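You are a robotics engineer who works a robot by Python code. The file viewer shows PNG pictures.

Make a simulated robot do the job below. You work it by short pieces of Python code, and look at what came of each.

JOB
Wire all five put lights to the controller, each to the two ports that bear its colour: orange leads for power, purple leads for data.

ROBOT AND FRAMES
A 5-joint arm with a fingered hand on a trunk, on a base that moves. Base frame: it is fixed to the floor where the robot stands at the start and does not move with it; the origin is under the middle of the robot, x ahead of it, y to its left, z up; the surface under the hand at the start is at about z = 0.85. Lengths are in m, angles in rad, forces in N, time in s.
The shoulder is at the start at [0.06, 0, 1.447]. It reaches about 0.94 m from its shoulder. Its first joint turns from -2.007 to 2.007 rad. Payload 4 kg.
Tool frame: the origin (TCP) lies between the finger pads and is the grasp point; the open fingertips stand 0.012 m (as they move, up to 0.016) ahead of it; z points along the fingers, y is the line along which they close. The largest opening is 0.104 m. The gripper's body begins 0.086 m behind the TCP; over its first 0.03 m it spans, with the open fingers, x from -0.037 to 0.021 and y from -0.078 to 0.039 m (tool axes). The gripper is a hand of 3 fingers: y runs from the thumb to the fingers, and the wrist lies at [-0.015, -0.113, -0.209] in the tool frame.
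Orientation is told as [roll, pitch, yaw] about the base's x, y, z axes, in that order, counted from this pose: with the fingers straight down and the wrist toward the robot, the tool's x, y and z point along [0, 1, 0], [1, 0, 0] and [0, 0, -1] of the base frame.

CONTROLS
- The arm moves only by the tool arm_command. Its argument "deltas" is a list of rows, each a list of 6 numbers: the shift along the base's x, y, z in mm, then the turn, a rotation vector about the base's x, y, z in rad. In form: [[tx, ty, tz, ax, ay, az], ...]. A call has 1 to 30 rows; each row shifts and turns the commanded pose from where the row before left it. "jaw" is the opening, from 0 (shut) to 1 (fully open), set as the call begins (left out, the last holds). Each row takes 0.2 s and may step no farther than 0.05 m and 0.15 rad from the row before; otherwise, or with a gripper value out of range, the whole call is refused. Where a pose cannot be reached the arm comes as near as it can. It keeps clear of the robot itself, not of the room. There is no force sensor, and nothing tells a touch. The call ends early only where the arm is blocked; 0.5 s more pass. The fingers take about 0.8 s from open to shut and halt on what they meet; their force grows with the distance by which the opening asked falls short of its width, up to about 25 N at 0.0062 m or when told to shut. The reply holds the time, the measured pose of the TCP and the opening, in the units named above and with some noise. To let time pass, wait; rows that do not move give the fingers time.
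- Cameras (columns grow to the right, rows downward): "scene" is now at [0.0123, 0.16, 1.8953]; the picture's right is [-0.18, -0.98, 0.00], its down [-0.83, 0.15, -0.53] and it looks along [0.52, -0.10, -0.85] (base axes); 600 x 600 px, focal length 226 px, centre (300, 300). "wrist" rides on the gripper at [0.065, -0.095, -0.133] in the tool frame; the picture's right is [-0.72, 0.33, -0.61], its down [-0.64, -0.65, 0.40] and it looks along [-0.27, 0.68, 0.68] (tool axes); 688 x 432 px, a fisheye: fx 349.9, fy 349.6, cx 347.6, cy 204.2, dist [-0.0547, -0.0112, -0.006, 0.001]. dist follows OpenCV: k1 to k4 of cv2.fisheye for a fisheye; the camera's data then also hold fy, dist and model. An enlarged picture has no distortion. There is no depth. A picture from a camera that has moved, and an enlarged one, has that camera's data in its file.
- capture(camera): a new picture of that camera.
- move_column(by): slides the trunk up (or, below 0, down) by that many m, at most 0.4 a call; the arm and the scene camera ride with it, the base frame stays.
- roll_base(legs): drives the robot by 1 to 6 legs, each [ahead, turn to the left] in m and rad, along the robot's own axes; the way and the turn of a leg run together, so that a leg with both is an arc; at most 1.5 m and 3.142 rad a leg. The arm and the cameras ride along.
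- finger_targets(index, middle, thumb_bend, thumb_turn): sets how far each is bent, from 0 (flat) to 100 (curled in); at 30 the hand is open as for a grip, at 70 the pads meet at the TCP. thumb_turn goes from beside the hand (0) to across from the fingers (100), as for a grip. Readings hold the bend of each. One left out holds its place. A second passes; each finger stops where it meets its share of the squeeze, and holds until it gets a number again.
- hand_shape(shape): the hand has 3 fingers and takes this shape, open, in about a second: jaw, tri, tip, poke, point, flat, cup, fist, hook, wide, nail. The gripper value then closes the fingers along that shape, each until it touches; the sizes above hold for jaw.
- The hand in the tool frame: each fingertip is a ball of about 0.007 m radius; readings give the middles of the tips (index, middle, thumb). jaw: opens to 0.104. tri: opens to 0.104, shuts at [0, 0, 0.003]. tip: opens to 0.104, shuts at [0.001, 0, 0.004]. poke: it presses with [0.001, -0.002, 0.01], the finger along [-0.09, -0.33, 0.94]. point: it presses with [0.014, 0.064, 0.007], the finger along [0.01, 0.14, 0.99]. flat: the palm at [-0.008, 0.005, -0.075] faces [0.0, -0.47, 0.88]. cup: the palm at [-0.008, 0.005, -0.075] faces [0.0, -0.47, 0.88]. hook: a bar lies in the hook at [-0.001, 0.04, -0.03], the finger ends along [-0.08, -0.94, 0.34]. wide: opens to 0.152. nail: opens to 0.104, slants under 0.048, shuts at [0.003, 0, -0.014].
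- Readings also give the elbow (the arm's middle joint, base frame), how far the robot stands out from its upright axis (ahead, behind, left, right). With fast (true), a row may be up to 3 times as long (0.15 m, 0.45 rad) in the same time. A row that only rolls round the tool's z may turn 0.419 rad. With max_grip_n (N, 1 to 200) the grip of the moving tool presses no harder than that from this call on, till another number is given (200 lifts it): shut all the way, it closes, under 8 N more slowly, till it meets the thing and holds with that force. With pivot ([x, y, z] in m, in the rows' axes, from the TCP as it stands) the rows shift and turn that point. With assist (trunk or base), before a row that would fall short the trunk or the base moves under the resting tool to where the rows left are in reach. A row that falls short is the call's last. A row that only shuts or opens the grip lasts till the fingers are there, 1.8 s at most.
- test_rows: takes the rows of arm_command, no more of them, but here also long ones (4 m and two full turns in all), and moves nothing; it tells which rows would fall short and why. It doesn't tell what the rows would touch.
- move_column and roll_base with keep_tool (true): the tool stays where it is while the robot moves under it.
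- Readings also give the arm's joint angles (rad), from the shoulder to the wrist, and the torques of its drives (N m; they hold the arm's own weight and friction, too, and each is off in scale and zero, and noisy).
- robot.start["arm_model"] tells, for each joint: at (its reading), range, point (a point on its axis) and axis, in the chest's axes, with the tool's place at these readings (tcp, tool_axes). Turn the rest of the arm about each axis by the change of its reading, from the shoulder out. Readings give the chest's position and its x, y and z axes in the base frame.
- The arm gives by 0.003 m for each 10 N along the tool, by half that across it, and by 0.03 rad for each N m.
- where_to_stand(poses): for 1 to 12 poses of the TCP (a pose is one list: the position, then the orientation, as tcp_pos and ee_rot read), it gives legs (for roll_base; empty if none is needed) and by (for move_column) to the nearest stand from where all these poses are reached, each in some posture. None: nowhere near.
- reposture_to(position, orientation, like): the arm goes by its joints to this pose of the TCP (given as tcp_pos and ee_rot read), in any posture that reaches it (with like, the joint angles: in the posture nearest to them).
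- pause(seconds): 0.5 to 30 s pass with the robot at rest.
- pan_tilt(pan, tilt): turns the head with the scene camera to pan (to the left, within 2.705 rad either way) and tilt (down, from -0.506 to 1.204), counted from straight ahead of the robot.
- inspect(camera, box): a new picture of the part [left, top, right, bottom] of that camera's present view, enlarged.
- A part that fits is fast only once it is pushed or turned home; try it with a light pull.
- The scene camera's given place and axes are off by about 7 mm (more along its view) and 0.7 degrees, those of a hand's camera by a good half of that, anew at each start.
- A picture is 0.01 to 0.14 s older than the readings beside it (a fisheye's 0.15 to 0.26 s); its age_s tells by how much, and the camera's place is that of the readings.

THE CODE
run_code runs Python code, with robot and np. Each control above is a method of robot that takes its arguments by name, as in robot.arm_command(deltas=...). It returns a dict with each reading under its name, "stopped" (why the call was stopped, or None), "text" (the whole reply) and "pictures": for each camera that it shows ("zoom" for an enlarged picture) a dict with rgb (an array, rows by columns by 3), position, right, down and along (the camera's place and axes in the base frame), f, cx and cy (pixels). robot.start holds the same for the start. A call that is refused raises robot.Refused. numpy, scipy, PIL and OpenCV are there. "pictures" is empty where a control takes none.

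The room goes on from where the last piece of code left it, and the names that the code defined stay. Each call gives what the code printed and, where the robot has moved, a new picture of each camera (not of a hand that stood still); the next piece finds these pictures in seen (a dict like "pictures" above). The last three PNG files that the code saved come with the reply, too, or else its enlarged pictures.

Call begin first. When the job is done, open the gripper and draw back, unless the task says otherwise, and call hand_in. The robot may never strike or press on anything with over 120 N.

Request:
begin()

```text
The code runs in /workdir/runs/start0.
clock: 0.0
tcp_pos: [0.277, 0.1691, 1.0197]
ee_rot: [0.003, 0.001, 0.603]
gripper_width: 0.1037
shape: jaw
bend: [30.0, 30.0, 30.0, 97.0]
fingertips: [[0.007, 0.0581, 0.0032], [-0.0114, 0.0594, 0.0037], [0.0002, -0.0595, 0.0019]]
joint angles: [-0.607, 1.171, 0.0, 2.559, 0.0, -1.236, 0.005]
joint torques: [-0.47, -13.71, -0.16, 3.48, -0.12, -0.79, 0.05]
elbow: [0.3295, 0.186, 1.5427]
trunk travel left (down, up): [-0.96, 0.03]
robot x, y, heading: [0.0002, -0.0017, 0.001]
stands out: [0.412, 0.286, 0.326, 0.326]
chest position: [0.0005, -0.0005, 1.4473]
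chest axes: [[1.0, 0.0, 0.0], [0.0, 1.0, -0.0002], [0.0, 0.0002, 1.0]]
head pan, tilt: [-0.182, 1.011]
at 0 s; pictures: scene, wrist
```

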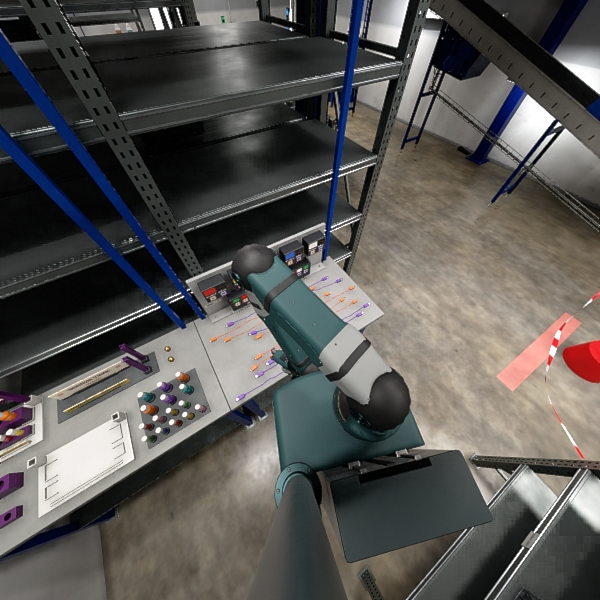

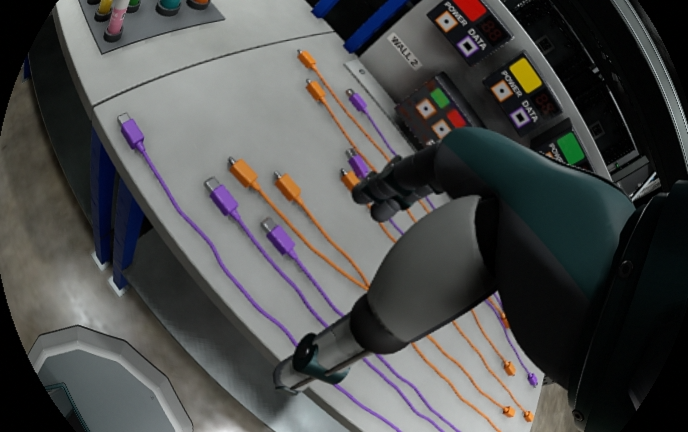

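```python
import json
print({k:v for k,v in robot.start.items() if k not in('pictures','text')})
for k,p in robot.start['pictures'].items():
    print(k,{a:b for a,b in p.items() if a!='rgb'})
r=robot.inspect(camera='scene',box=[180,220,400,440])
```

```text
{'stopped': None, 'clock': 0.0, 'tcp_pos': [0.277, 0.1691, 1.0197], 'ee_rot': [0.003, 0.001, 0.603], 'gripper_width': 0.1037, 'shape': 'jaw', 'bend': [30.0, 30.0, 30.0, 97.0], 'fingertips': [[0.007, 0.0581, 0.0032], [-0.0114, 0.0594, 0.0037], [0.0002, -0.0595, 0.0019]], 'joint angles': [-0.607, 1.171, 0.0, 2.559, 0.0, -1.236, 0.005], 'joint torques': [-0.47, -13.71, -0.16, 3.48, -0.12, -0.79, 0.05], 'elbow': [0.3295, 0.186, 1.5427], 'trunk travel left (down, up)': [-0.96, 0.03], 'robot x, y, heading': [0.0002, -0.0017, 0.001], 'stands out': [0.412, 0.286, 0.326, 0.326], 'chest position': [0.0005, -0.0005, 1.4473], 'chest axes': [[1.0, 0.0, 0.0], [0.0, 1.0, -0.0002], [0.0, 0.0002, 1.0]], 'head pan, tilt': [-0.182, 1.011], 'arm_model': {'at': [-0.60703, 1.17181, 0.0, 2.55935, 0.0, -1.23552, 0.00576], 'range': [[-1.95477, 1.95477], [-0.31416, 2.70526], [0.0, 0.0], [0.03491, 2.56563], [0.0, 0.0], [-2.00713, 2.00713], [-3.00197, 3.00197]], 'point': [[0.06, -0.0002, -0.0999], [0.06, -0.0002, 0.0001], [0.137, 0.0533, 0.0396], [0.3288, 0.1864, 0.0975], [0.3024, 0.1681, -0.0176], [0.1923, 0.0917, -0.2181], [0.2269, 0.1157, -0.274]], 'axis': [[0.0, 0.0002, -1.0], [-0.5704, 0.8214, 0.0001], [0.0, 0.0, 0.0], [-0.5704, 0.8214, 0.0001], [0.0, 0.0, 0.0], [-0.5704, 0.8214, 0.0001], [0.4943, 0.3434, -0.7986]], 'slides': [False, False, False, False, False, False, False], 'tcp': [0.2768, 0.169, -0.4272], 'tool_axes': [[-0.5666, 0.824, 0.0036], [0.824, 0.5666, 0.0001], [-0.002, 0.003, -1.0]]}}
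scene {'position': array([0.0123, 0.16  , 1.8953]), 'right': array([-1.797e-01, -9.837e-01,  2.000e-04]), 'down': array([-0.8331,  0.1521, -0.5318]), 'along': array([ 0.5231, -0.0957, -0.8469]), 'f': 226.0, 'cx': 300.0, 'cy': 300.0, 'age_s': 0.044}
wrist {'position': array([0.1625, 0.1683, 1.1521]), 'right': array([ 0.6782, -0.4089,  0.6107]), 'down': array([-0.176 , -0.897 , -0.4054]), 'along': array([ 0.7135,  0.1675, -0.6802]), 'f': 349.9, 'cx': 347.6, 'cy': 204.2, 'fy': 349.6, 'dist': array([-0.0547, -0.0112, -0.006 ,  0.001 ]), 'model': 'fisheye', 'age_s': 0.223}
at 0 s; pictures: 002_zoom.png
```

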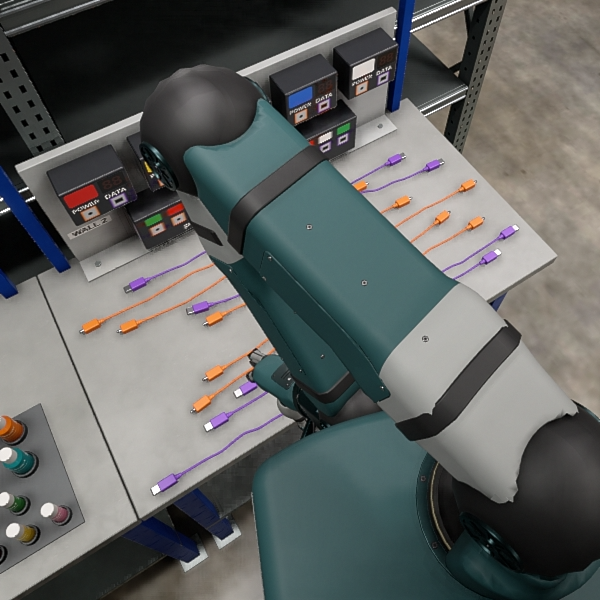

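```python
import time
from scipy.spatial.transform import Rotation as Rot
import cv2
from PIL import Image
np.set_printoptions(precision=4,suppress=True,linewidth=150)
R0=np.array([[0,1,0],[1,0,0],[0,0,-1]],float).T
def rpy2R(r): return Rot.from_euler('xyz',r).as_matrix()@R0
def R2rpy(R): return Rot.from_matrix(R@R0.T).as_euler('xyz')
AM=robot.start['arm_model']
def fk_chest(q):
    T=np.eye(4)
    for i in range(7):
        a=np.array(AM['axis'][i]);
        if np.linalg.norm(a)<.5: continue
        a=a/np.linalg.norm(a);p=np.array(AM['point'][i])
        R=Rot.from_rotvec(a*(q[i]-AM['at'][i])).as_matrix()
        M=np.eye(4);M[:3,:3]=R;M[:3,3]=p-R@p
        T=T@M
    E=np.eye(4);E[:3,:3]=np.array(AM['tool_axes']).T;E[:3,3]=AM['tcp']
    return T@E
print(fk_chest(robot.start['joint angles']), rpy2R(robot.start['ee_rot']))
Rt=np.array(AM['tool_axes']).T
print('roll axis in tool',Rt.T@np.array(AM['axis'][6]),'pt',Rt.T@(np.array(AM['point'][6])-AM['tcp']),Rt.T@(np.array(AM['point'][5])-AM['tcp']))
print(robot.start['text'])
import os;print(os.listdir('.'))
```

```text
[[-0.5671  0.8237 -0.0004  0.2773]
 [ 0.8237  0.5671  0.0036  0.1693]
 [ 0.0031  0.0017 -1.     -0.4269]
 [ 0.      0.      0.      1.    ]] [[-0.5671  0.8236 -0.0025]
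 [ 0.8236  0.5671  0.0019]
 [ 0.003  -0.001  -1.    ]]
roll axis in tool [0.     0.6018 0.7986] pt [-0.0151 -0.0713 -0.1533] [-0.0151 -0.1134 -0.2092]
clock: 0.0
tcp_pos: [0.277, 0.1691, 1.0197]
ee_rot: [0.003, 0.001, 0.603]
gripper_width: 0.1037
shape: jaw
bend: [30.0, 30.0, 30.0, 97.0]
fingertips: [[0.007, 0.0581, 0.0032], [-0.0114, 0.0594, 0.0037], [0.0002, -0.0595, 0.0019]]
joint angles: [-0.607, 1.171, 0.0, 2.559, 0.0, -1.236, 0.005]
joint torques: [-0.47, -13.71, -0.16, 3.48, -0.12, -0.79, 0.05]
elbow: [0.3295, 0.186, 1.5427]
trunk travel left (down, up): [-0.96, 0.03]
robot x, y, heading: [0.0002, -0.0017, 0.001]
stands out: [0.412, 0.286, 0.326, 0.326]
chest position: [0.0005, -0.0005, 1.4473]
chest axes: [[1.0, 0.0, 0.0], [0.0, 1.0, -0.0002], [0.0, 0.0002, 1.0]]
head pan, tilt: [-0.182, 1.011]
['now.json', '.link', '.new', '.mark', '.shown', 'printed.txt', 'pics']
at 0 s; pictures: none, as the robot has not moved
```

```python
S={}
def upd(r):
    S.update({k:v for k,v in r.items() if k not in('pictures','text')})
    return r
upd(robot.start)
def cur():
    return np.array(S['tcp_pos']),rpy2R(S['ee_rot'])
p,R=cur()
sh=np.array([0.06,0,0])
rows=[]
n=14
for i in range(n):
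    a=-1.75/n
    Rz=Rot.from_rotvec([0,0,a]).as_matrix()
    pn=sh+Rz@(p-sh)
    rows.append(list((pn-p)*1000)+[0,0,a]);p=pn
print(robot.test_rows(deltas=rows)['text'])
r=upd(robot.arm_command(deltas=rows));print(r['text'])
r=robot.inspect(camera='scene',box=[180,220,400,440])
```

```text
would fall short: row 10, 11, 12, 13, 14 (row 10: the arm would meet the robot's body; short by 0.006 m and 0.017 rad; another posture of the arm reaches the last pose; with assist the robot looks for a place from which the rows are in reach)
fingertips at the last pose, as now bent (base frame): [[0.217, -0.294, 1.016], [0.202, -0.302, 1.015], [0.163, -0.19, 1.017]]
clock: 2.5
tcp_pos: [0.2908, -0.1494, 1.0176]
ee_rot: [0.005, 0.0, -0.632]
gripper_width: 0.1037
shape: jaw
bend: [30.0, 30.0, 30.0, 97.0]
fingertips: [[0.007, 0.0581, 0.0032], [-0.0114, 0.0594, 0.0037], [0.0002, -0.0595, 0.0019]]
joint angles: [0.628, 1.18, 0.0, 2.557, 0.0, -1.241, 0.007]
joint torques: [-0.77, -13.79, 0.29, 2.68, -0.07, -0.83, 0.05]
elbow: [0.3261, -0.1945, 1.5424]
out of reach, approached as far as the arm can: row 10 (row 10: the arm would meet the robot's body; short by 0.005 m and 0.017 rad)
joints allow a turn about the tool's z of: [0.0, 0.0]
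trunk travel left (down, up): [-0.96, 0.03]
robot x, y, heading: [0.0002, -0.0017, 0.001]
stands out: [0.408, 0.286, 0.326, 0.326]
chest position: [-0.0001, -0.0005, 1.4458]
chest axes: [[1.0, 0.0, 0.0002], [0.0, 1.0, 0.0004], [-0.0002, -0.0004, 1.0]]
head pan, tilt: [-0.182, 1.011]
at 2 s; pictures: scene, wrist, 005_zoom.png
```

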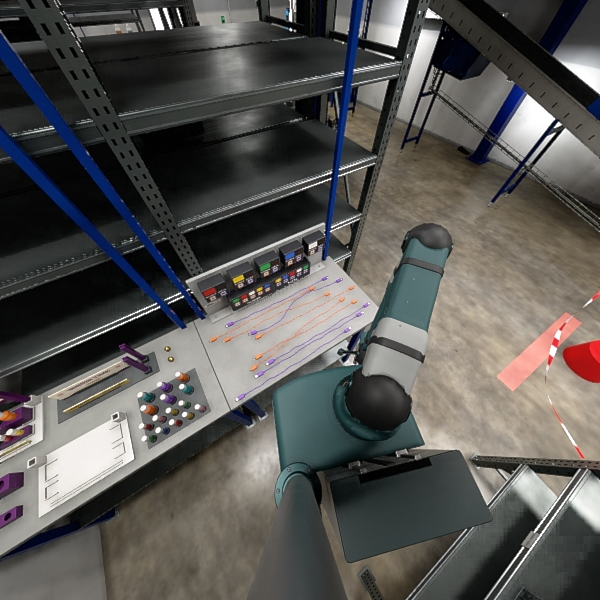

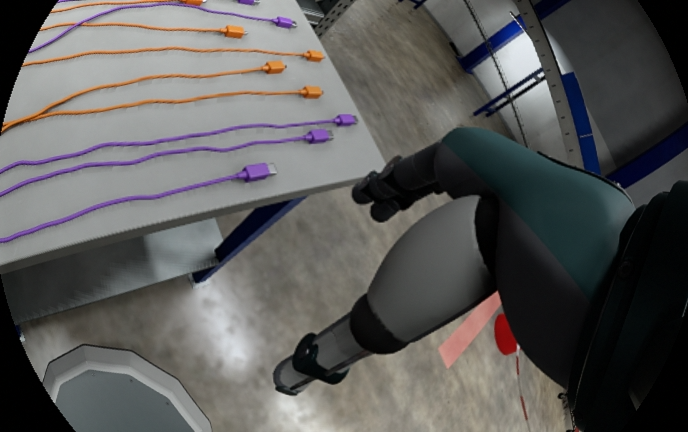

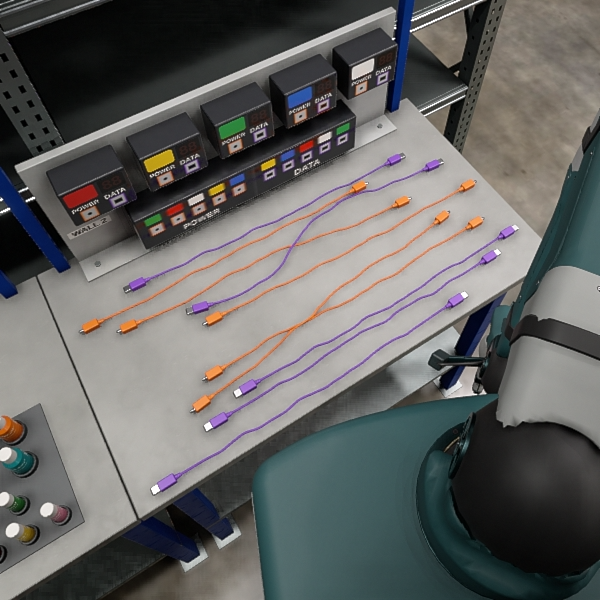

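```python
Z=[]
for b in ([192,255,272,335],[255,222,335,302],[200,310,280,410]):
    r=robot.inspect(camera='scene',box=b);Z.append(r['pictures']['zoom'])
    print({a:b for a,b in Z[-1].items() if a!='rgb'},Z[-1]['rgb'].shape)
```

```text
{'position': array([0.0118, 0.159 , 1.8954]), 'right': array([-0.1797, -0.9837, -0.0004]), 'down': array([-0.833 ,  0.1524, -0.5319]), 'along': array([ 0.5233, -0.0953, -0.8468]), 'f': 1694.7, 'cx': 810.0, 'cy': 337.5, 'age_s': 0.037} (600, 600, 3)
{'position': array([0.0118, 0.159 , 1.8954]), 'right': array([-0.1797, -0.9837, -0.0004]), 'down': array([-0.833 ,  0.1524, -0.5319]), 'along': array([ 0.5233, -0.0953, -0.8468]), 'f': 1694.7, 'cx': 337.5, 'cy': 585.0, 'age_s': 0.037} (600, 600, 3)
{'position': array([0.0118, 0.159 , 1.8954]), 'right': array([-0.1797, -0.9837, -0.0004]), 'down': array([-0.833 ,  0.1524, -0.5319]), 'along': array([ 0.5233, -0.0953, -0.8468]), 'f': 1355.8, 'cx': 660.0, 'cy': -60.0, 'age_s': 0.037} (600, 600, 3)
at 2 s; pictures: 007_zoom.png, 008_zoom.png, 009_zoom.png
```

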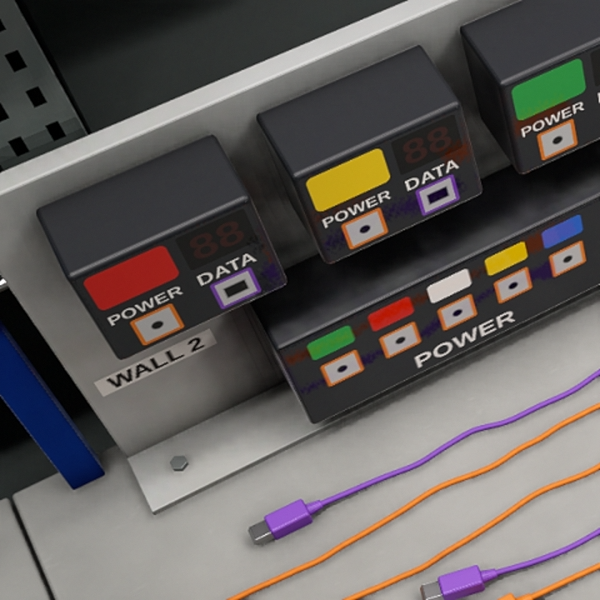

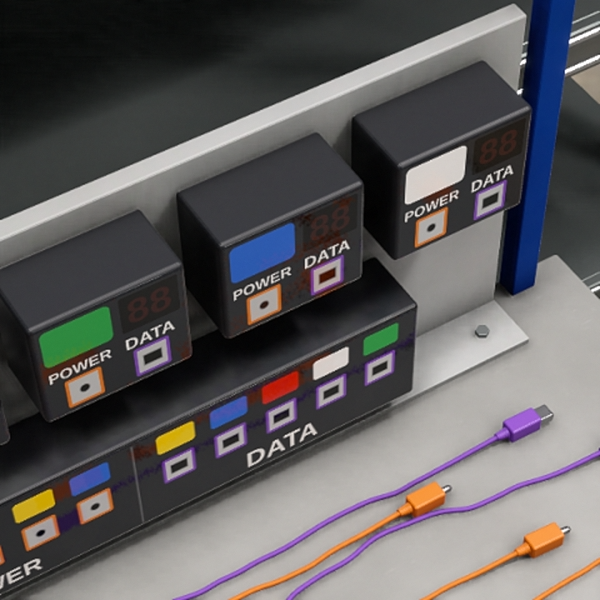

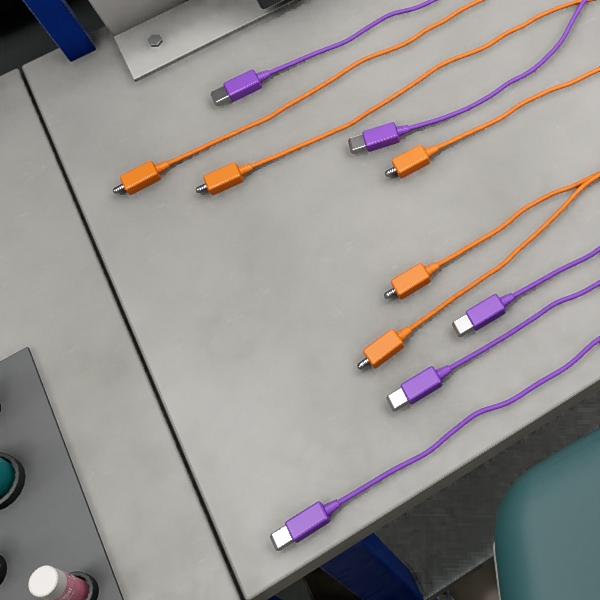

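```python
def ray(c,u,v):
    if c.get('model')=='fisheye':
        x=(u-c['cx'])/c['f'];y=(v-c['cy'])/c['fy'];td=np.hypot(x,y);k=c['dist'];t=td
        for _ in range(20):
            t=t-(t*(1+k[0]*t**2+k[1]*t**4+k[2]*t**6+k[3]*t**8)-td)/(1+3*k[0]*t**2+5*k[1]*t**4+7*k[2]*t**6+9*k[3]*t**8)
        s=np.sin(t)/max(td,1e-9);d=np.array([x*s,y*s,np.cos(t)])
    else:
        d=np.array([(u-c['cx'])/c['f'],(v-c['cy'])/c.get('fy',c['f']),1.])
    d=d[0]*c['right']+d[1]*c['down']+d[2]*c['along']
    return np.array(c['position']),d/np.linalg.norm(d)
def hit(c,u,v,val=0.85,ax=2):
    o,d=ray(c,u,v);return o+d*(val-o[ax])/d[ax]
def proj(c,P):
    P=np.atleast_2d(P)-c['position'];x=P@c['right'];y=P@c['down'];z=P@c['along']
    if c.get('model')=='fisheye':
        r=np.hypot(x,y);t=np.arctan2(r,z);k=c['dist'];td=t*(1+k[0]*t**2+k[1]*t**4+k[2]*t**6+k[3]*t**8)
        return np.c_[c['cx']+c['f']*td*x/r,c['cy']+c['fy']*td*y/r]
    return np.c_[c['cx']+c['f']*x/z,c['cy']+c.get('fy',c['f'])*y/z]
c=r0=robot.inspect(camera='scene',box=[180,220,400,440])['pictures']['zoom']
for n,(u,v) in dict(fl=(137,520),fr=(556,258),br=(408,98),bl=(38,277),plateL=(88,280),plateR=(397,128),ctlL=(150,250),ctlR=(354,152),p1=(165,485),p1r=(457,299),o1=(91,326),o5r=(468,185)).items():
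    print(n,hit(c,u,v))
c=Z[2]
for n,(u,v) in dict(tip=(274,543),b0=(290,534),b1=(328,512),w0=(322,502),w1=(331,519)).items(): print(n,hit(c,u,v,0.86))
a=robot.pan_tilt(pan=2.4,tilt=1.0);a=robot.capture(camera='scene');Image.fromarray(a['pictures']['scene']['rgb']).save('a.png');cA=a['pictures']['scene']
a=robot.pan_tilt(pan=-2.4,tilt=1.0);a=robot.capture(camera='scene');Image.fromarray(a['pictures']['scene']['rgb']).save('b.png');cB=a['pictures']['scene']
a=robot.pan_tilt(pan=0,tilt=1.2);upd(a);print(a['text'])
```

```text
fl [0.1731 0.4263 0.85  ]
fr [ 0.4896 -0.3754  0.85  ]
br [ 0.9434 -0.1981  0.85  ]
bl [0.6271 0.6029 0.85  ]
plateL [0.6037 0.5097 0.85  ]
plateR [ 0.8613 -0.1521  0.85  ]
ctlL [0.6481 0.3929 0.85  ]
ctlR [ 0.8127 -0.0452  0.85  ]
p1 [0.2157 0.382  0.85  ]
p1r [ 0.4409 -0.163   0.85  ]
o1 [0.5085 0.5022 0.85  ]
o5r [ 0.6853 -0.2602  0.85  ]
tip [0.2068 0.4004 0.86  ]
b0 [0.2107 0.3891 0.86  ]
b1 [0.2205 0.3619 0.86  ]
w0 [0.228  0.3658 0.86  ]
w1 [0.2154 0.36   0.86  ]
clock: 12.0
tcp_pos: [0.2911, -0.1499, 1.0175]
ee_rot: [0.003, -0.001, -0.633]
gripper_width: 0.1037
shape: jaw
bend: [30.0, 30.0, 30.0, 97.0]
fingertips: [[0.007, 0.0581, 0.0032], [-0.0114, 0.0594, 0.0037], [0.0002, -0.0595, 0.0019]]
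joint angles: [0.63, 1.178, 0.0, 2.557, 0.0, -1.239, 0.003]
joint torques: [-0.66, -13.79, 0.21, 3.37, -0.1, -0.79, 0.03]
elbow: [0.3261, -0.1945, 1.5424]
trunk travel left (down, up): [-0.96, 0.03]
robot x, y, heading: [0.0002, -0.0017, 0.001]
stands out: [0.408, 0.286, 0.326, 0.326]
chest position: [0.0002, -0.0, 1.4458]
chest axes: [[1.0, 0.0, 0.0], [0.0, 1.0, 0.0], [0.0, 0.0, 1.0]]
head pan, tilt: [-0.002, 1.199]
at 12 s; pictures: scene, wrist, a.png, b.png
```

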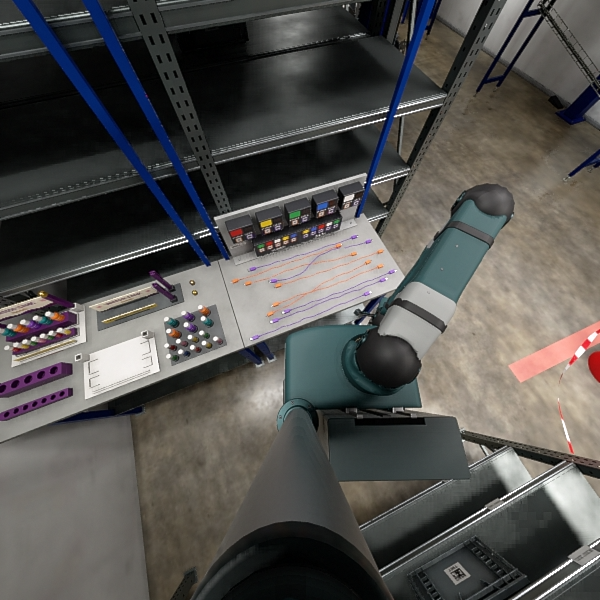

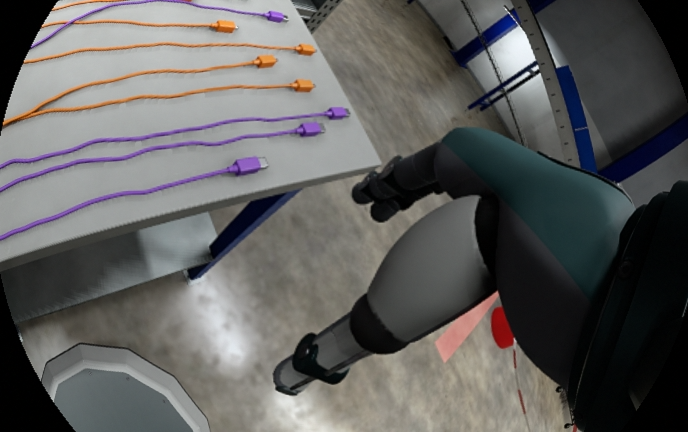

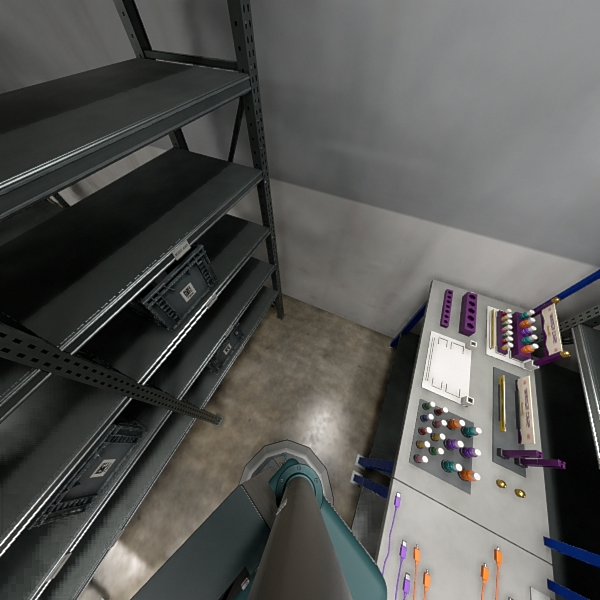

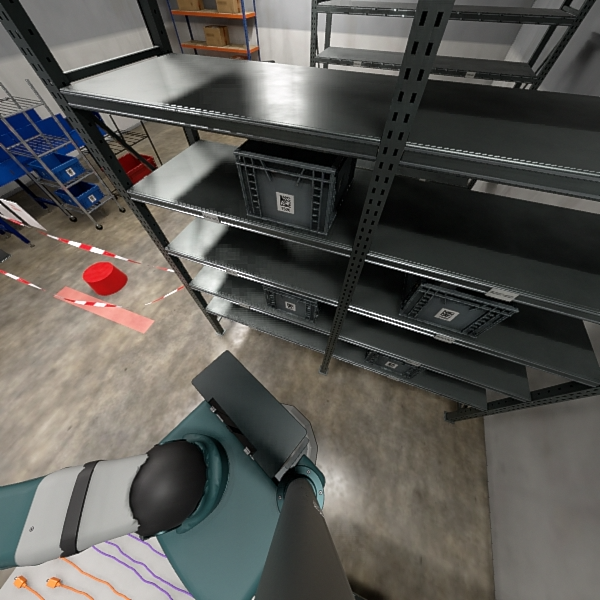

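```python
BA=np.radians(21.3)
def setB(a):
    global BA,RB
    BA=a;RB=Rot.from_rotvec([0,0,a]).as_matrix()
setB(BA)
def toB(p): return np.asarray(p)@RB
def frB(p): return np.asarray(p)@RB.T
for uv in [(218,420),(281,317),(357,462),(353,480),(393,345)]: print('A',uv,toB(hit(cA,*uv,0)))
for uv in [(222,332),(324,371),(450,420)]: print('B',uv,toB(hit(cB,*uv,0)))
for i in range(4):
    a=robot.capture(camera='wrist');c=a['pictures']['wrist'];print(c['position'],c['right'],c['along'],a.get('tcp_pos'),a.get('ee_rot'),list(a.keys()))
a=robot.inspect(camera='wrist',box=[0,180,330,432]);cW=a['pictures']['zoom'];print({a:b for a,b in cW.items() if a!='rgb'},cW['rgb'].shape)
a=robot.inspect(camera='scene',box=[200,280,320,400]);cS=a['pictures']['zoom']
```

```text
A (218, 420) [-0.6422  0.1203  0.    ]
A (281, 317) [-0.6421  1.0888  0.    ]
A (357, 462) [ 0.3659  0.3348 -0.    ]
A (353, 480) [0.3733 0.2307 0.    ]
A (393, 345) [0.3814 1.2813 0.    ]
B (222, 332) [-0.6143 -0.8255  0.    ]
B (324, 371) [-0.6178  0.1525  0.    ]
B (450, 420) [-0.6156  1.137   0.    ]
[ 0.2537 -0.0434  1.1511] [-0.1647 -0.7741  0.6114] [ 0.3935 -0.6199 -0.6789] None None ['stopped', 'text', 'taken', 'pictures']
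[ 0.2537 -0.0434  1.1511] [-0.1647 -0.7741  0.6114] [ 0.3935 -0.6199 -0.6789] None None ['stopped', 'text', 'taken', 'pictures']
[ 0.2537 -0.0434  1.1511] [-0.1647 -0.7741  0.6114] [ 0.3935 -0.6199 -0.6789] None None ['stopped', 'text', 'taken', 'pictures']
[ 0.2537 -0.0434  1.1511] [-0.1647 -0.7741  0.6114] [ 0.3935 -0.6199 -0.6789] None None ['stopped', 'text', 'taken', 'pictures']
{'position': array([ 0.2537, -0.0434,  1.1511]), 'right': array([-0.1647, -0.7741,  0.6114]), 'down': array([-0.9044, -0.1288, -0.4068]), 'along': array([ 0.3935, -0.6199, -0.6789]), 'f': 301.9, 'cx': 647.3, 'cy': 40.4, 'age_s': 0.211} (688, 688, 3)
at 12 s; pictures: 021_zoom.png, 022_zoom.png
```

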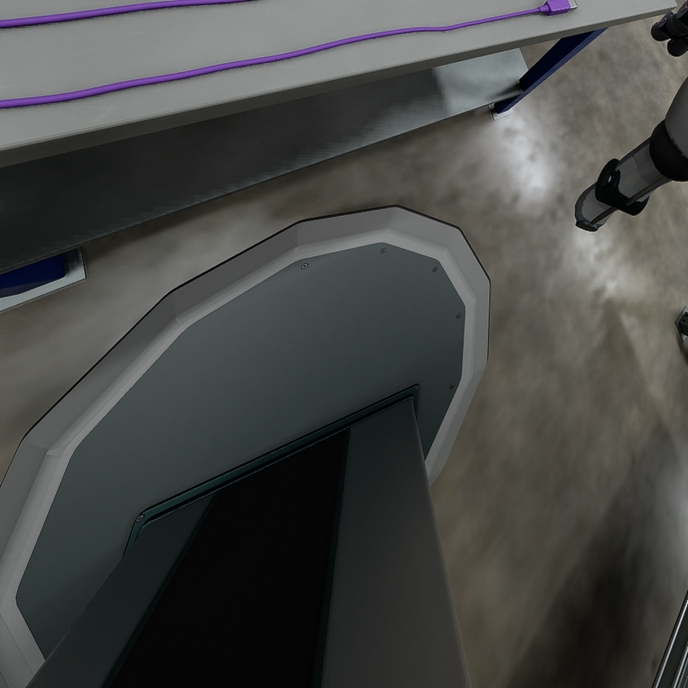

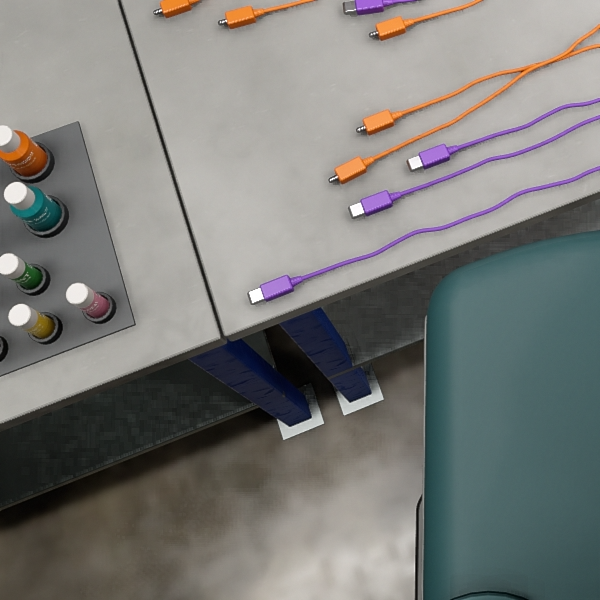

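```python
for uv in [(165,295),(300,220),(400,205),(460,227),(491,278),(22,440)]:
    print(uv,hit(cW,*uv,0.15),hit(cW,*uv,0.25))
FT={}
for b in range(0,101,10):
    r=upd(robot.finger_targets(index=b,middle=b,thumb_bend=0 if b<=100 else 30,thumb_turn=100))
    print(b,r['bend'],r['fingertips'][:2]);FT[('f',b)]=r['fingertips']
r=upd(robot.finger_targets(index=10,middle=10))
for b in range(0,101,10):
    r=upd(robot.finger_targets(thumb_bend=b,thumb_turn=100))
    print(b,r['bend'],r['fingertips'][2]);FT[('t',b)]=r['fingertips']
for t in (90,80,60):
    r=upd(robot.finger_targets(thumb_bend=60,thumb_turn=t))
    print(t,r['bend'],r['fingertips'][2])
r=upd(robot.hand_shape(shape='tip'));print(r['text'])
```

```text
(165, 295) [0.2006 0.2111 0.15  ] [0.2059 0.1857 0.25  ]
(300, 220) [0.2814 0.0762 0.15  ] [0.2786 0.0642 0.25  ]
(400, 205) [ 0.2789 -0.0834  0.15  ] [ 0.2764 -0.0794  0.25  ]
(460, 227) [ 0.2053 -0.211   0.15  ] [ 0.2101 -0.1943  0.25  ]
(491, 278) [ 0.0764 -0.2873  0.15  ] [ 0.0941 -0.2629  0.25  ]
(22, 440) [0.0673 0.2843 0.15  ] [0.0859 0.2515 0.25  ]
0 [11.0, 5.0, 13.0, 95.0] [[0.0103, 0.0837, -0.0107], [-0.011, 0.0989, -0.0135]]
10 [11.0, 10.0, 4.0, 94.0] [[0.0095, 0.0849, -0.0128], [-0.0102, 0.0933, -0.008]]
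20 [20.0, 20.0, 4.0, 94.0] [[0.0078, 0.0727, -0.0042], [-0.0112, 0.0776, 0.0011]]
30 [30.0, 29.0, 4.0, 94.0] [[0.0064, 0.0592, 0.0027], [-0.0109, 0.0595, 0.0041]]
40 [30.0, 40.0, 4.0, 94.0] [[0.0064, 0.0592, 0.0027], [-0.0114, 0.0459, 0.0046]]
50 [44.0, 49.0, 3.0, 94.0] [[0.0071, 0.039, 0.0049], [-0.0105, 0.034, 0.0042]]
60 [60.0, 60.0, 3.0, 94.0] [[0.0065, 0.0198, 0.0037], [-0.011, 0.0199, 0.0041]]
70 [69.0, 70.0, 3.0, 94.0] [[0.0056, 0.0068, 0.0037], [-0.011, 0.0072, 0.0038]]
80 [77.0, 80.0, 3.0, 94.0] [[0.0053, -0.007, -0.0071], [-0.0093, -0.0096, -0.0162]]
90 [86.0, 90.0, 3.0, 94.0] [[0.0035, -0.0174, -0.029], [-0.0096, -0.0141, -0.0389]]
100 [95.0, 100.0, 3.0, 94.0] [[0.0047, -0.0126, -0.0492], [-0.0106, -0.0081, -0.0562]]
0 [36.0, 34.0, 3.0, 94.0] [0.0027, -0.0769, -0.0074]
10 [20.0, 18.0, 2.0, 98.0] [0.0019, -0.0762, -0.0059]
20 [11.0, 10.0, 20.0, 100.0] [0.0015, -0.0685, -0.0019]
30 [10.0, 10.0, 33.0, 100.0] [-0.0002, -0.0601, 0.0012]
40 [10.0, 10.0, 33.0, 100.0] [-0.0009, -0.0538, 0.0016]
50 [9.0, 10.0, 33.0, 100.0] [0.0002, -0.0498, 0.0034]
60 [9.0, 10.0, 33.0, 100.0] [-0.0033, -0.0391, 0.0049]
70 [9.0, 10.0, 32.0, 100.0] [-0.0016, -0.0189, 0.006]
80 [9.0, 10.0, 86.0, 100.0] [0.0007, -0.0068, 0.0038]
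90 [9.0, 10.0, 96.0, 80.0] [0.008, 0.0167, -0.0077]
100 [9.0, 10.0, 100.0, 55.0] [0.0246, 0.0222, -0.0135]
90 [9.0, 10.0, 76.0, 47.0] [0.0444, -0.0037, -0.0045]
80 [9.0, 10.0, 33.0, 48.0] [0.0491, -0.0259, -0.0034]
60 [9.0, 10.0, 33.0, 68.0] [0.0555, -0.0397, -0.0067]
clock: 42.7
tcp_pos: [0.2911, -0.1499, 1.0175]
ee_rot: [0.003, -0.001, -0.633]
gripper_width: 0.0989
shape: tip
bend: [30.0, 92.0, 34.0, 96.0]
fingertips: [[0.0003, 0.0576, 0.0015], [-0.0088, -0.002, -0.0454], [0.0035, -0.0589, 0.0025]]
joint angles: [0.63, 1.178, 0.0, 2.557, 0.0, -1.239, 0.003]
joint torques: [-0.46, -13.84, 0.13, 3.41, -0.11, -0.78, 0.01]
elbow: [0.3261, -0.1945, 1.5424]
trunk travel left (down, up): [-0.96, 0.03]
robot x, y, heading: [0.0002, -0.0017, 0.001]
stands out: [0.408, 0.286, 0.326, 0.326]
chest position: [0.0002, -0.0, 1.4458]
chest axes: [[1.0, 0.0, 0.0], [0.0, 1.0, 0.0], [0.0, 0.0, 1.0]]
head pan, tilt: [-0.002, 1.199]
at 43 s; pictures: scene, wrist
```

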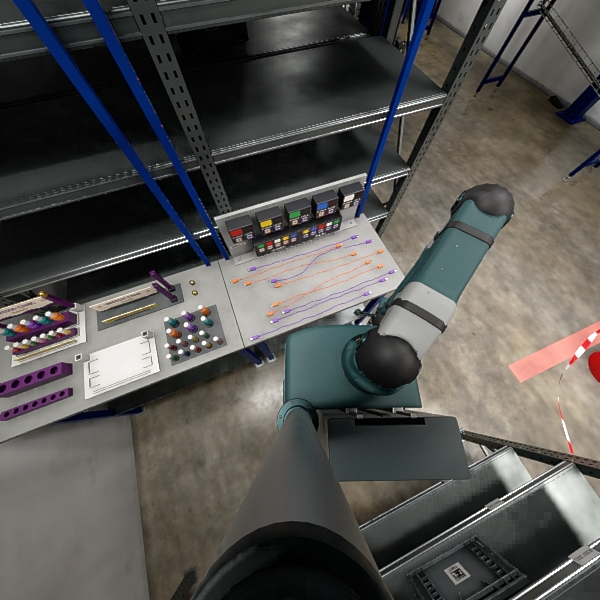

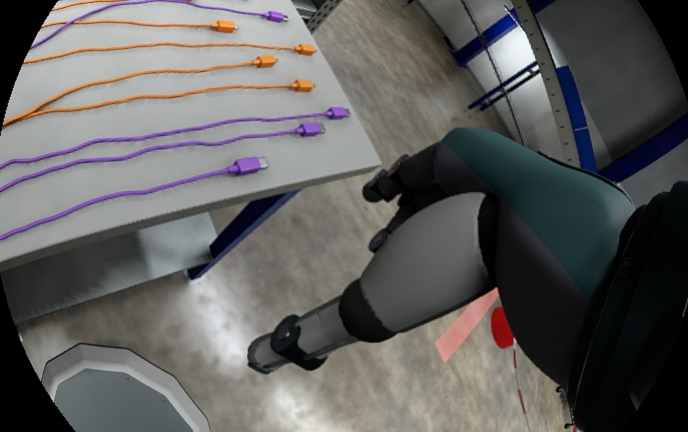

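```python
A_T=np.array([0,0.6018,0.7986]);A_T/=np.linalg.norm(A_T)
W_T=np.array([-0.0151,-0.1134,-0.2092])
RREF=np.array([[0,1,0],[A_T[1],0,A_T[2]],[A_T[2],0,-A_T[1]]]).T
def Rx(a):return Rot.from_rotvec([a,0,0]).as_matrix()
def Ry(a):return Rot.from_rotvec([0,a,0]).as_matrix()
def Rz(a):return Rot.from_rotvec([0,0,a]).as_matrix()
def wrap(a):return (a+np.pi)%(2*np.pi)-np.pi
def heading():
    x=S['chest axes'][0];return np.arctan2(x[1],x[0])
def shoulder():
    return np.array(S['chest position'])+0.06*np.array(S['chest axes'][0])
def poseR(P,beta,phi,sh=None):
    sh=shoulder() if sh is None else sh
    Rl=Ry(beta)@Rx(phi)@RREF
    l=(Rl@W_T)[1];d=np.asarray(P)[:2]-sh[:2]
    al=np.arctan2(d[1],d[0])-np.arcsin(np.clip(-l/np.linalg.norm(d),-1,1))
    return Rz(al)@Rl,al
def params(P,R,sh=None):
    sh=shoulder() if sh is None else sh
    W=P+R@W_T;al=np.arctan2(W[1]-sh[1],W[0]-sh[0])
    a=Rz(-al)@R@A_T;beta=np.arctan2(-a[2],a[0])
    M=Ry(-beta)@Rz(-al)@R@RREF.T
    return beta,np.arctan2(M[2,1]-M[1,2],M[1,1]+M[2,2]),a[1]
L1,L2=0.3414,0.3567
def joints(P,beta,phi,sh=None,hd=None):
    sh=shoulder() if sh is None else sh;hd=heading() if hd is None else hd
    R,al=poseR(P,beta,phi,sh);W=P+R@W_T-sh
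    r=W[0]*np.cos(al)+W[1]*np.sin(al);h=W[2];D=np.hypot(r,h)
    c=(D*D-L1*L1-L2*L2)/(2*L1*L2)
    if abs(c)>1:return None
    b=np.arccos(c);e=np.arctan2(h,r)+np.arctan2(L2*np.sin(b),L1+L2*np.cos(b))
    q2=1.4612-e;q4=b+0.2149;q6=beta+np.pi/2-q2-q4
    return np.array([-wrap(al-hd),q2,0,q4,0,q6,phi])
p,R=cur();print(params(p,R),joints(p,*params(p,R)[:2]),S['joint angles'])
# hand-eye as given
c=seen['wrist'];Rc=np.c_[c['right'],c['down'],c['along']]
print(R.T@Rc,R.T@(c['position']-p))
c=robot.start['pictures']['wrist'];Rc=np.c_[c['right'],c['down'],c['along']];p0=np.array(robot.start['tcp_pos']);R0_=rpy2R(robot.start['ee_rot'])
print(R0_.T@Rc,R0_.T@(c['position']-p0))
CMD={}
def sync():
    p,R=cur();CMD['p']=p;CMD['R']=R
sync()
LOG=[]
def mkrows(poses):
    rows=[];p,R=CMD['p'],CMD['R']
    for (P,Rn) in poses:
        rows.append([float(x) for x in list((P-p)*1000)+list(Rot.from_matrix(Rn@R.T).as_rotvec())]);p,R=P,Rn
    return rows
def path(P,beta,phi,step=0.035,astep=0.11,frm=None):
    p0,R0c=(CMD['p'],CMD['R']) if frm is None else frm
    b0,f0,_=params(p0,R0c);P=np.asarray(P,float)
    n=max(1,int(np.ceil(np.linalg.norm(P-p0)/step)))
    while True:
        out=[];ok=True;Rp=R0c
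        for i in range(1,n+1):
            t=i/n;Pi=p0+(P-p0)*t;Ri=poseR(Pi,b0+(beta-b0)*t,f0+(phi-f0)*t)[0]
            if Rot.from_matrix(Ri@Rp.T).magnitude()>astep: ok=False;break
            out.append((Pi,Ri));Rp=Ri
        if ok or n>200:return out
        n+=1
def run(poses,quiet=False,**kw):
    r=None
    for i in range(0,len(poses),30):
        seg=poses[i:i+30]
        r=upd(robot.arm_command(deltas=mkrows(seg),**kw));kw.pop('jaw',None)
        bad=[l for l in r['text'].split('\n') if ('out of reach' in l or 'block' in l or 'stopped' in l)]
        if bad or r['stopped']:
            print('!!',r['stopped'],bad);sync();r['bad']=True;return r
        CMD['p'],CMD['R']=seg[-1]
    r['bad']=False
    return r
def goto(P,beta,phi,step=0.035,astep=0.11,**kw):
    return run(path(P,beta,phi,step,astep),**kw)
def err():
    p,R=cur();return toB(p-CMD['p'])*1000,toB(Rot.from_matrix(R@CMD['R'].T).as_rotvec())
r=goto([0.45,-0.15,1.15],0.9,0);print(err())
r=goto([0.6,-0.05,1.35],0.1,-1.5);print(err());print(r['text'])
print(joints(CMD['p'],0.1,-1.5))
```

```text
(np.float64(0.9240128822794262), np.float64(0.0018414085793724937), np.float64(0.002368748204443055)) [ 0.6309  1.1751  0.      2.5567  0.     -1.237   0.0018] [0.63, 1.178, 0.0, 2.557, 0.0, -1.239, 0.003]
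[[-0.7197 -0.6401 -0.2689]
 [ 0.3258 -0.6534  0.6833]
 [-0.6131  0.4042  0.6788]] [ 0.0642 -0.0932 -0.1335]
[[-0.7196 -0.6402 -0.2687]
 [ 0.3261 -0.6533  0.6833]
 [-0.6132  0.4041  0.6787]] [ 0.0647 -0.0949 -0.1321]
(array([0.638 , 1.3612, 1.8   ]), array([0.0028, 0.0029, 0.0015]))
(array([0.4675, 1.7497, 1.5   ]), array([-0.0002,  0.0012,  0.0015]))
clock: 48.7
tcp_pos: [0.5998, -0.0482, 1.3515]
ee_rot: [-1.448, 0.005, 0.895]
gripper_width: 0.0979
shape: tip
bend: [30.0, 93.0, 34.0, 97.0]
fingertips: [[0.0003, 0.0576, 0.0015], [-0.0094, -0.0028, -0.0462], [-0.0002, -0.0585, 0.0024]]
joint angles: [0.026, 0.485, 0.0, 2.426, 0.0, -1.239, -1.501]
joint torques: [-0.88, -12.98, 0.14, -3.04, -0.14, -1.16, 0.06]
elbow: [0.2507, -0.0051, 1.7308]
joints allow a turn about the tool's z of: [0.0, -0.175]
trunk travel left (down, up): [-0.96, 0.03]
robot x, y, heading: [0.0002, -0.0017, 0.001]
stands out: [0.647, 0.286, 0.326, 0.326]
chest position: [0.0001, -0.0005, 1.4467]
chest axes: [[1.0, 0.0, 0.0001], [0.0, 1.0, -0.0001], [-0.0001, 0.0001, 1.0]]
head pan, tilt: [-0.002, 1.199]
[ 0.0283  0.491   0.      2.4254  0.     -1.2456 -1.5   ]
at 49 s; pictures: scene, wrist
```

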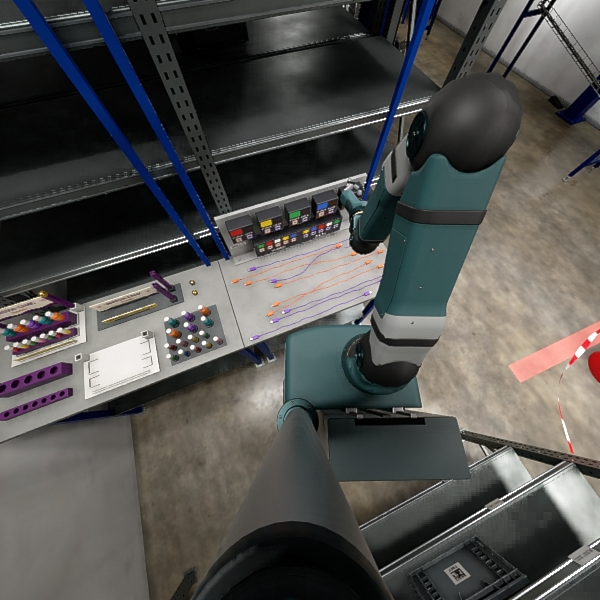

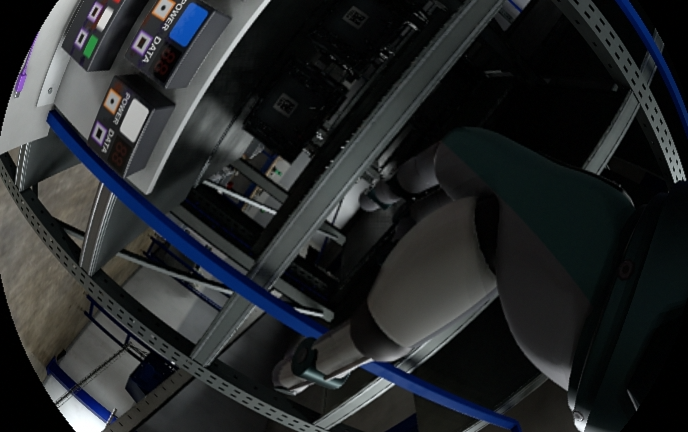

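```python
def cap(cam):
    return robot.capture(camera=cam)['pictures'][cam]
def zoom(cam,P,half,c=None):
    c=cap(cam) if c is None else c
    u,v=proj(c,P)[0];H,W=c['rgb'].shape[:2]
    u=float(np.clip(u,half,W-half));v=float(np.clip(v,half,H-half))
    return robot.inspect(camera=cam,box=[int(round(u-half)),int(round(v-half)),int(round(u-half))+2*half,int(round(v-half))+2*half])['pictures']['zoom']
def mosaic(ims,name='m.png',cols=2,size=None):
    ims=[np.asarray(i) for i in ims]
    if size: ims=[cv2.resize(i,(size,int(size*i.shape[0]/i.shape[1])),interpolation=cv2.INTER_AREA) for i in ims]
    h=max(i.shape[0] for i in ims);w=max(i.shape[1] for i in ims);rows=-(-len(ims)//cols)
    M=np.zeros((h*rows,w*cols,3),np.uint8)
    for k,i in enumerate(ims):M[(k//cols)*h:(k//cols)*h+i.shape[0],(k%cols)*w:(k%cols)*w+i.shape[1]]=i
    Image.fromarray(M).save(name)
r=goto([0.55,0.2,1.45],-0.2,1.35)
p,R=cur();print(R)
ims=[]
def snap():
    p,R=cur();z=zoom('scene',p-R@np.array([0,0.02,0.05]),40);ims.append(z['rgb']);print(S['bend'],S['fingertips'],S['gripper_width'])
upd(robot.arm_command(deltas=[[0]*6]*3,jaw=0.16));snap()
upd(robot.hand_shape(shape='nail'));upd(robot.arm_command(deltas=[[0]*6]*3,jaw=0.16));snap()
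upd(robot.hand_shape(shape='jaw'));upd(robot.arm_command(deltas=[[0]*6]*3,jaw=0.16));snap()
upd(robot.finger_targets(thumb_bend=50));upd(robot.finger_targets(index=82,middle=95));upd(robot.pause(seconds=1));snap()
mosaic(ims,size=500)
```

```text
[[-0.2525  0.7718  0.5836]
 [ 0.1487 -0.5651  0.8115]
 [ 0.9561  0.2917  0.0279]]
[63.0, 93.0, 65.0, 100.0] [[-0.0003, 0.0142, 0.0036], [-0.0094, -0.0028, -0.0462], [0.0003, -0.0149, 0.0032]] 0.0128
[73.0, 93.0, 50.0, 100.0] [[0.0025, 0.0143, -0.0133], [-0.0091, -0.0048, -0.0463], [0.0023, -0.0153, -0.0149]] 0.0169
[64.0, 64.0, 63.0, 100.0] [[0.0061, 0.0157, 0.0045], [-0.0111, 0.016, 0.0046], [-0.0001, -0.0155, 0.0021]] 0.0185
[82.0, 92.0, 45.0, 100.0] [[0.0048, -0.0139, -0.0193], [-0.0101, -0.0154, -0.043], [-0.0019, -0.0346, 0.0031]] 0.0146
at 67 s; pictures: scene, wrist, m.png
```

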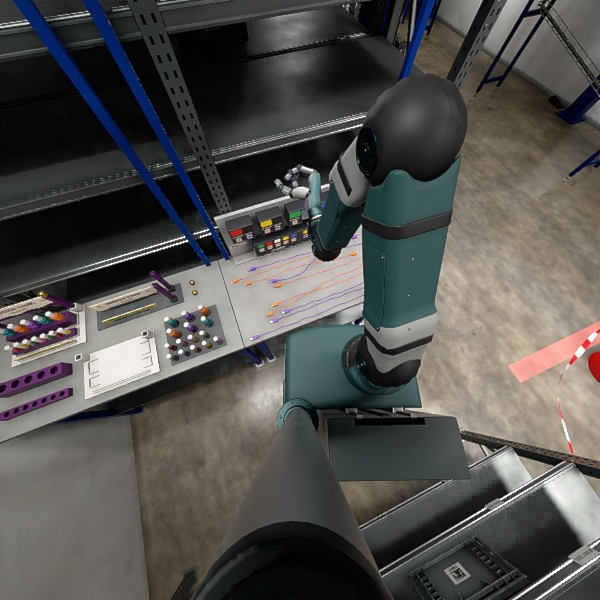

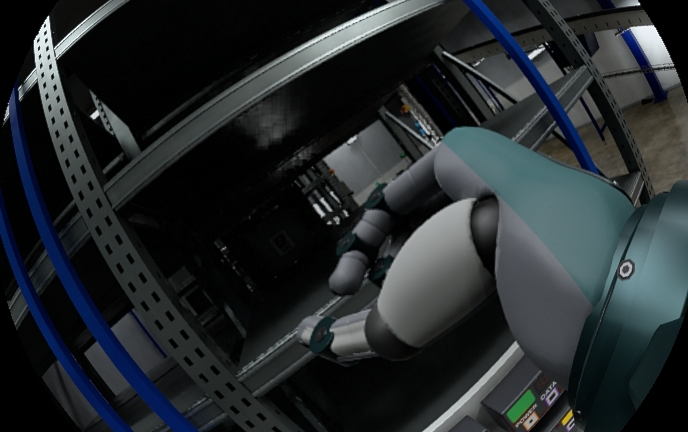

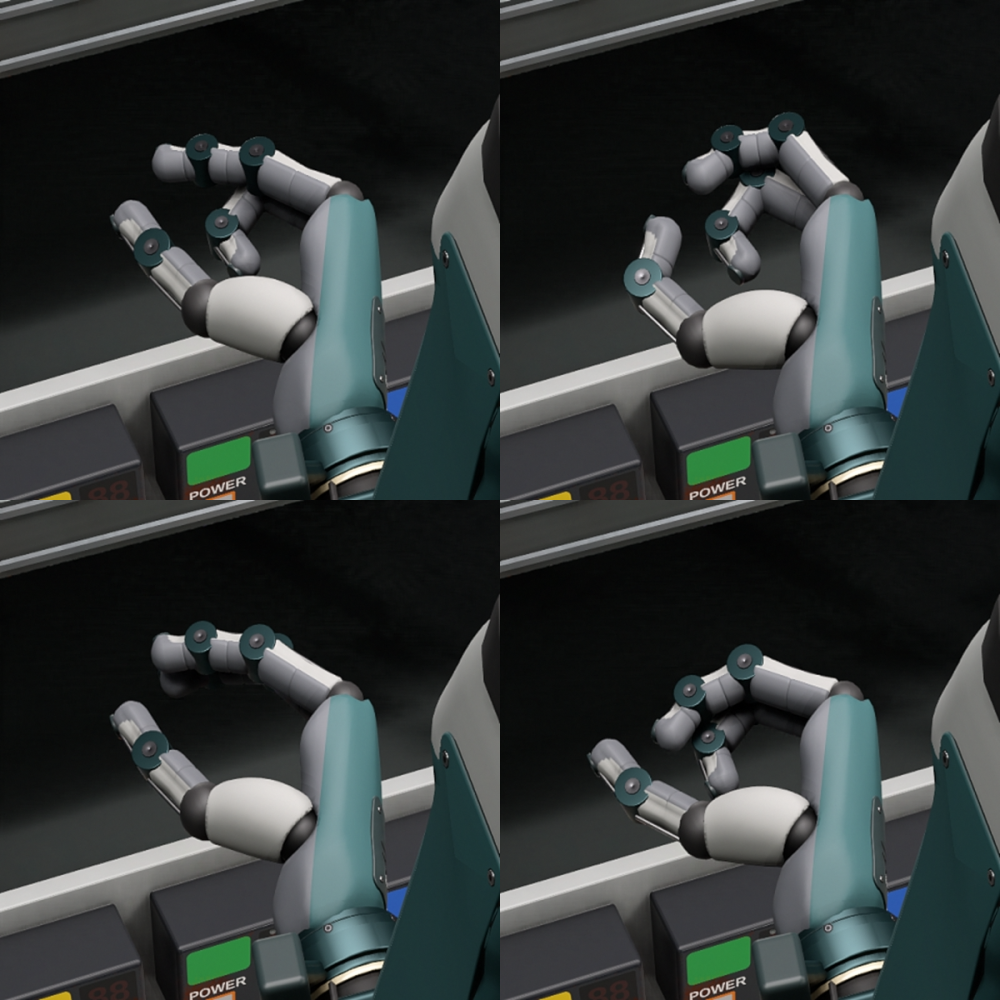

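```python
upd(robot.hand_shape(shape='tip'));upd(robot.arm_command(deltas=[[0]*6]*3,jaw=0.3))
r=goto(frB([0.55,-0.02,1.15]),0.45,1.57)
r=goto(frB([0.58,0.0,1.0]),0.5,1.57);print(err(),S['joint angles'])
c=cap('wrist')
z=robot.inspect(camera='wrist',box=[200,60,500,360])['pictures']['zoom'];print({a:b for a,b in z.items() if a!='rgb'},z['rgb'].shape)
```

```text
(array([-0.9498,  0.815 ,  1.9   ]), array([ 0.0033, -0.0036,  0.0009])) [-0.349, 1.433, 0.0, 1.906, 0.0, -1.271, 1.573]
{'position': array([0.4347, 0.1678, 1.1357]), 'right': array([-0.3507, -0.7964, -0.4927]), 'down': array([-0.608 ,  0.5938, -0.527 ]), 'along': array([ 0.7123,  0.1147, -0.6925]), 'f': 675.4, 'cx': 337.2, 'cy': 328.0, 'age_s': 0.227} (688, 688, 3)
at 74 s; pictures: scene, wrist, 077_zoom.png
```

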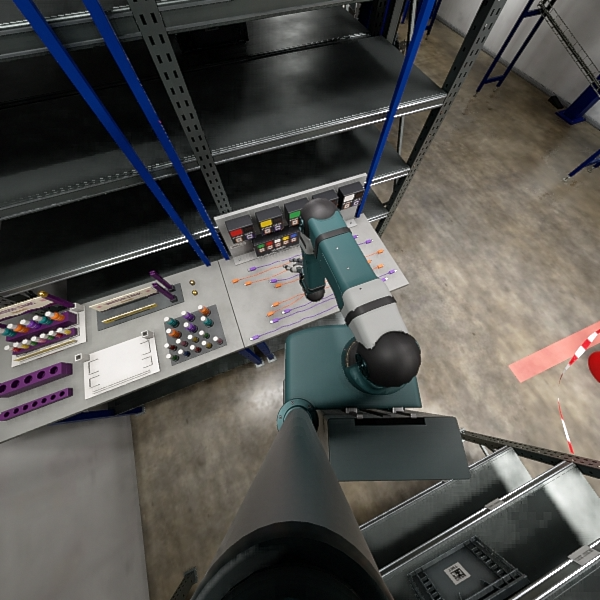

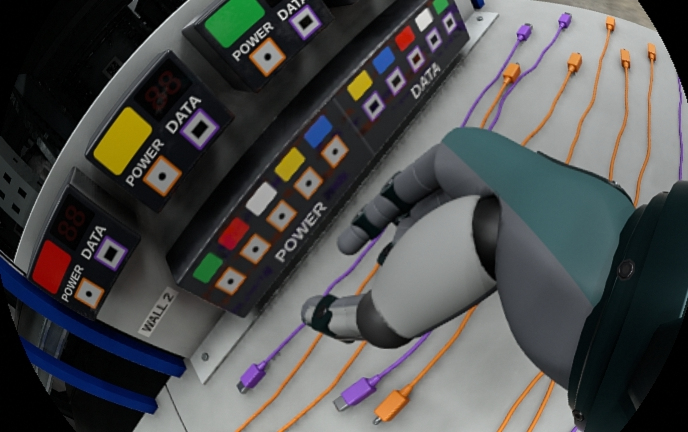

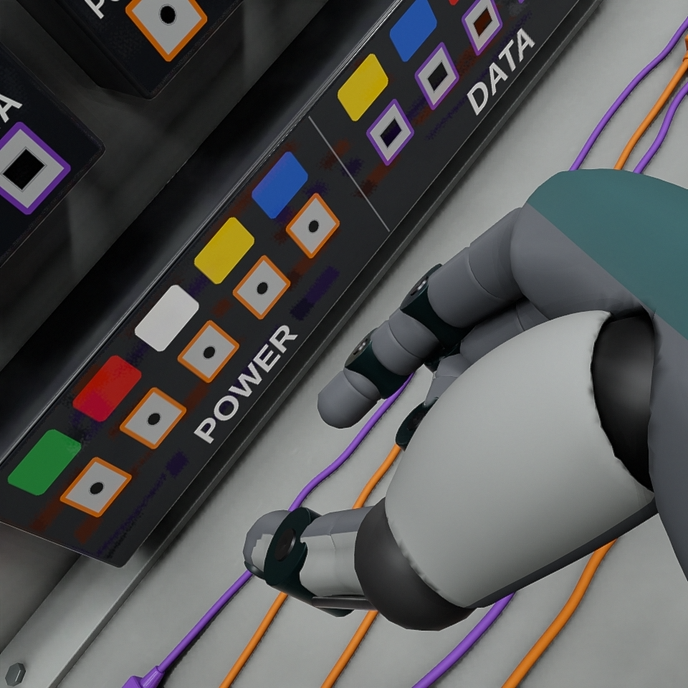

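```python
V1=cap('wrist')
def zpx(cam,u,v,half):
    return robot.inspect(camera=cam,box=[int(u-half),int(v-half),int(u-half)+2*half,int(v-half)+2*half])['pictures']['zoom']
zs=[zpx('wrist',185,150,58),zpx('wrist',370,384,48),zpx('wrist',355,125,58),zpx('wrist',255,374,58)]
for z in zs:print(z['f'])
mosaic([z['rgb'] for z in zs],size=550)
```

```text
1401.2
1677.5
1891.8
1245.9
at 74 s; pictures: m.png
```

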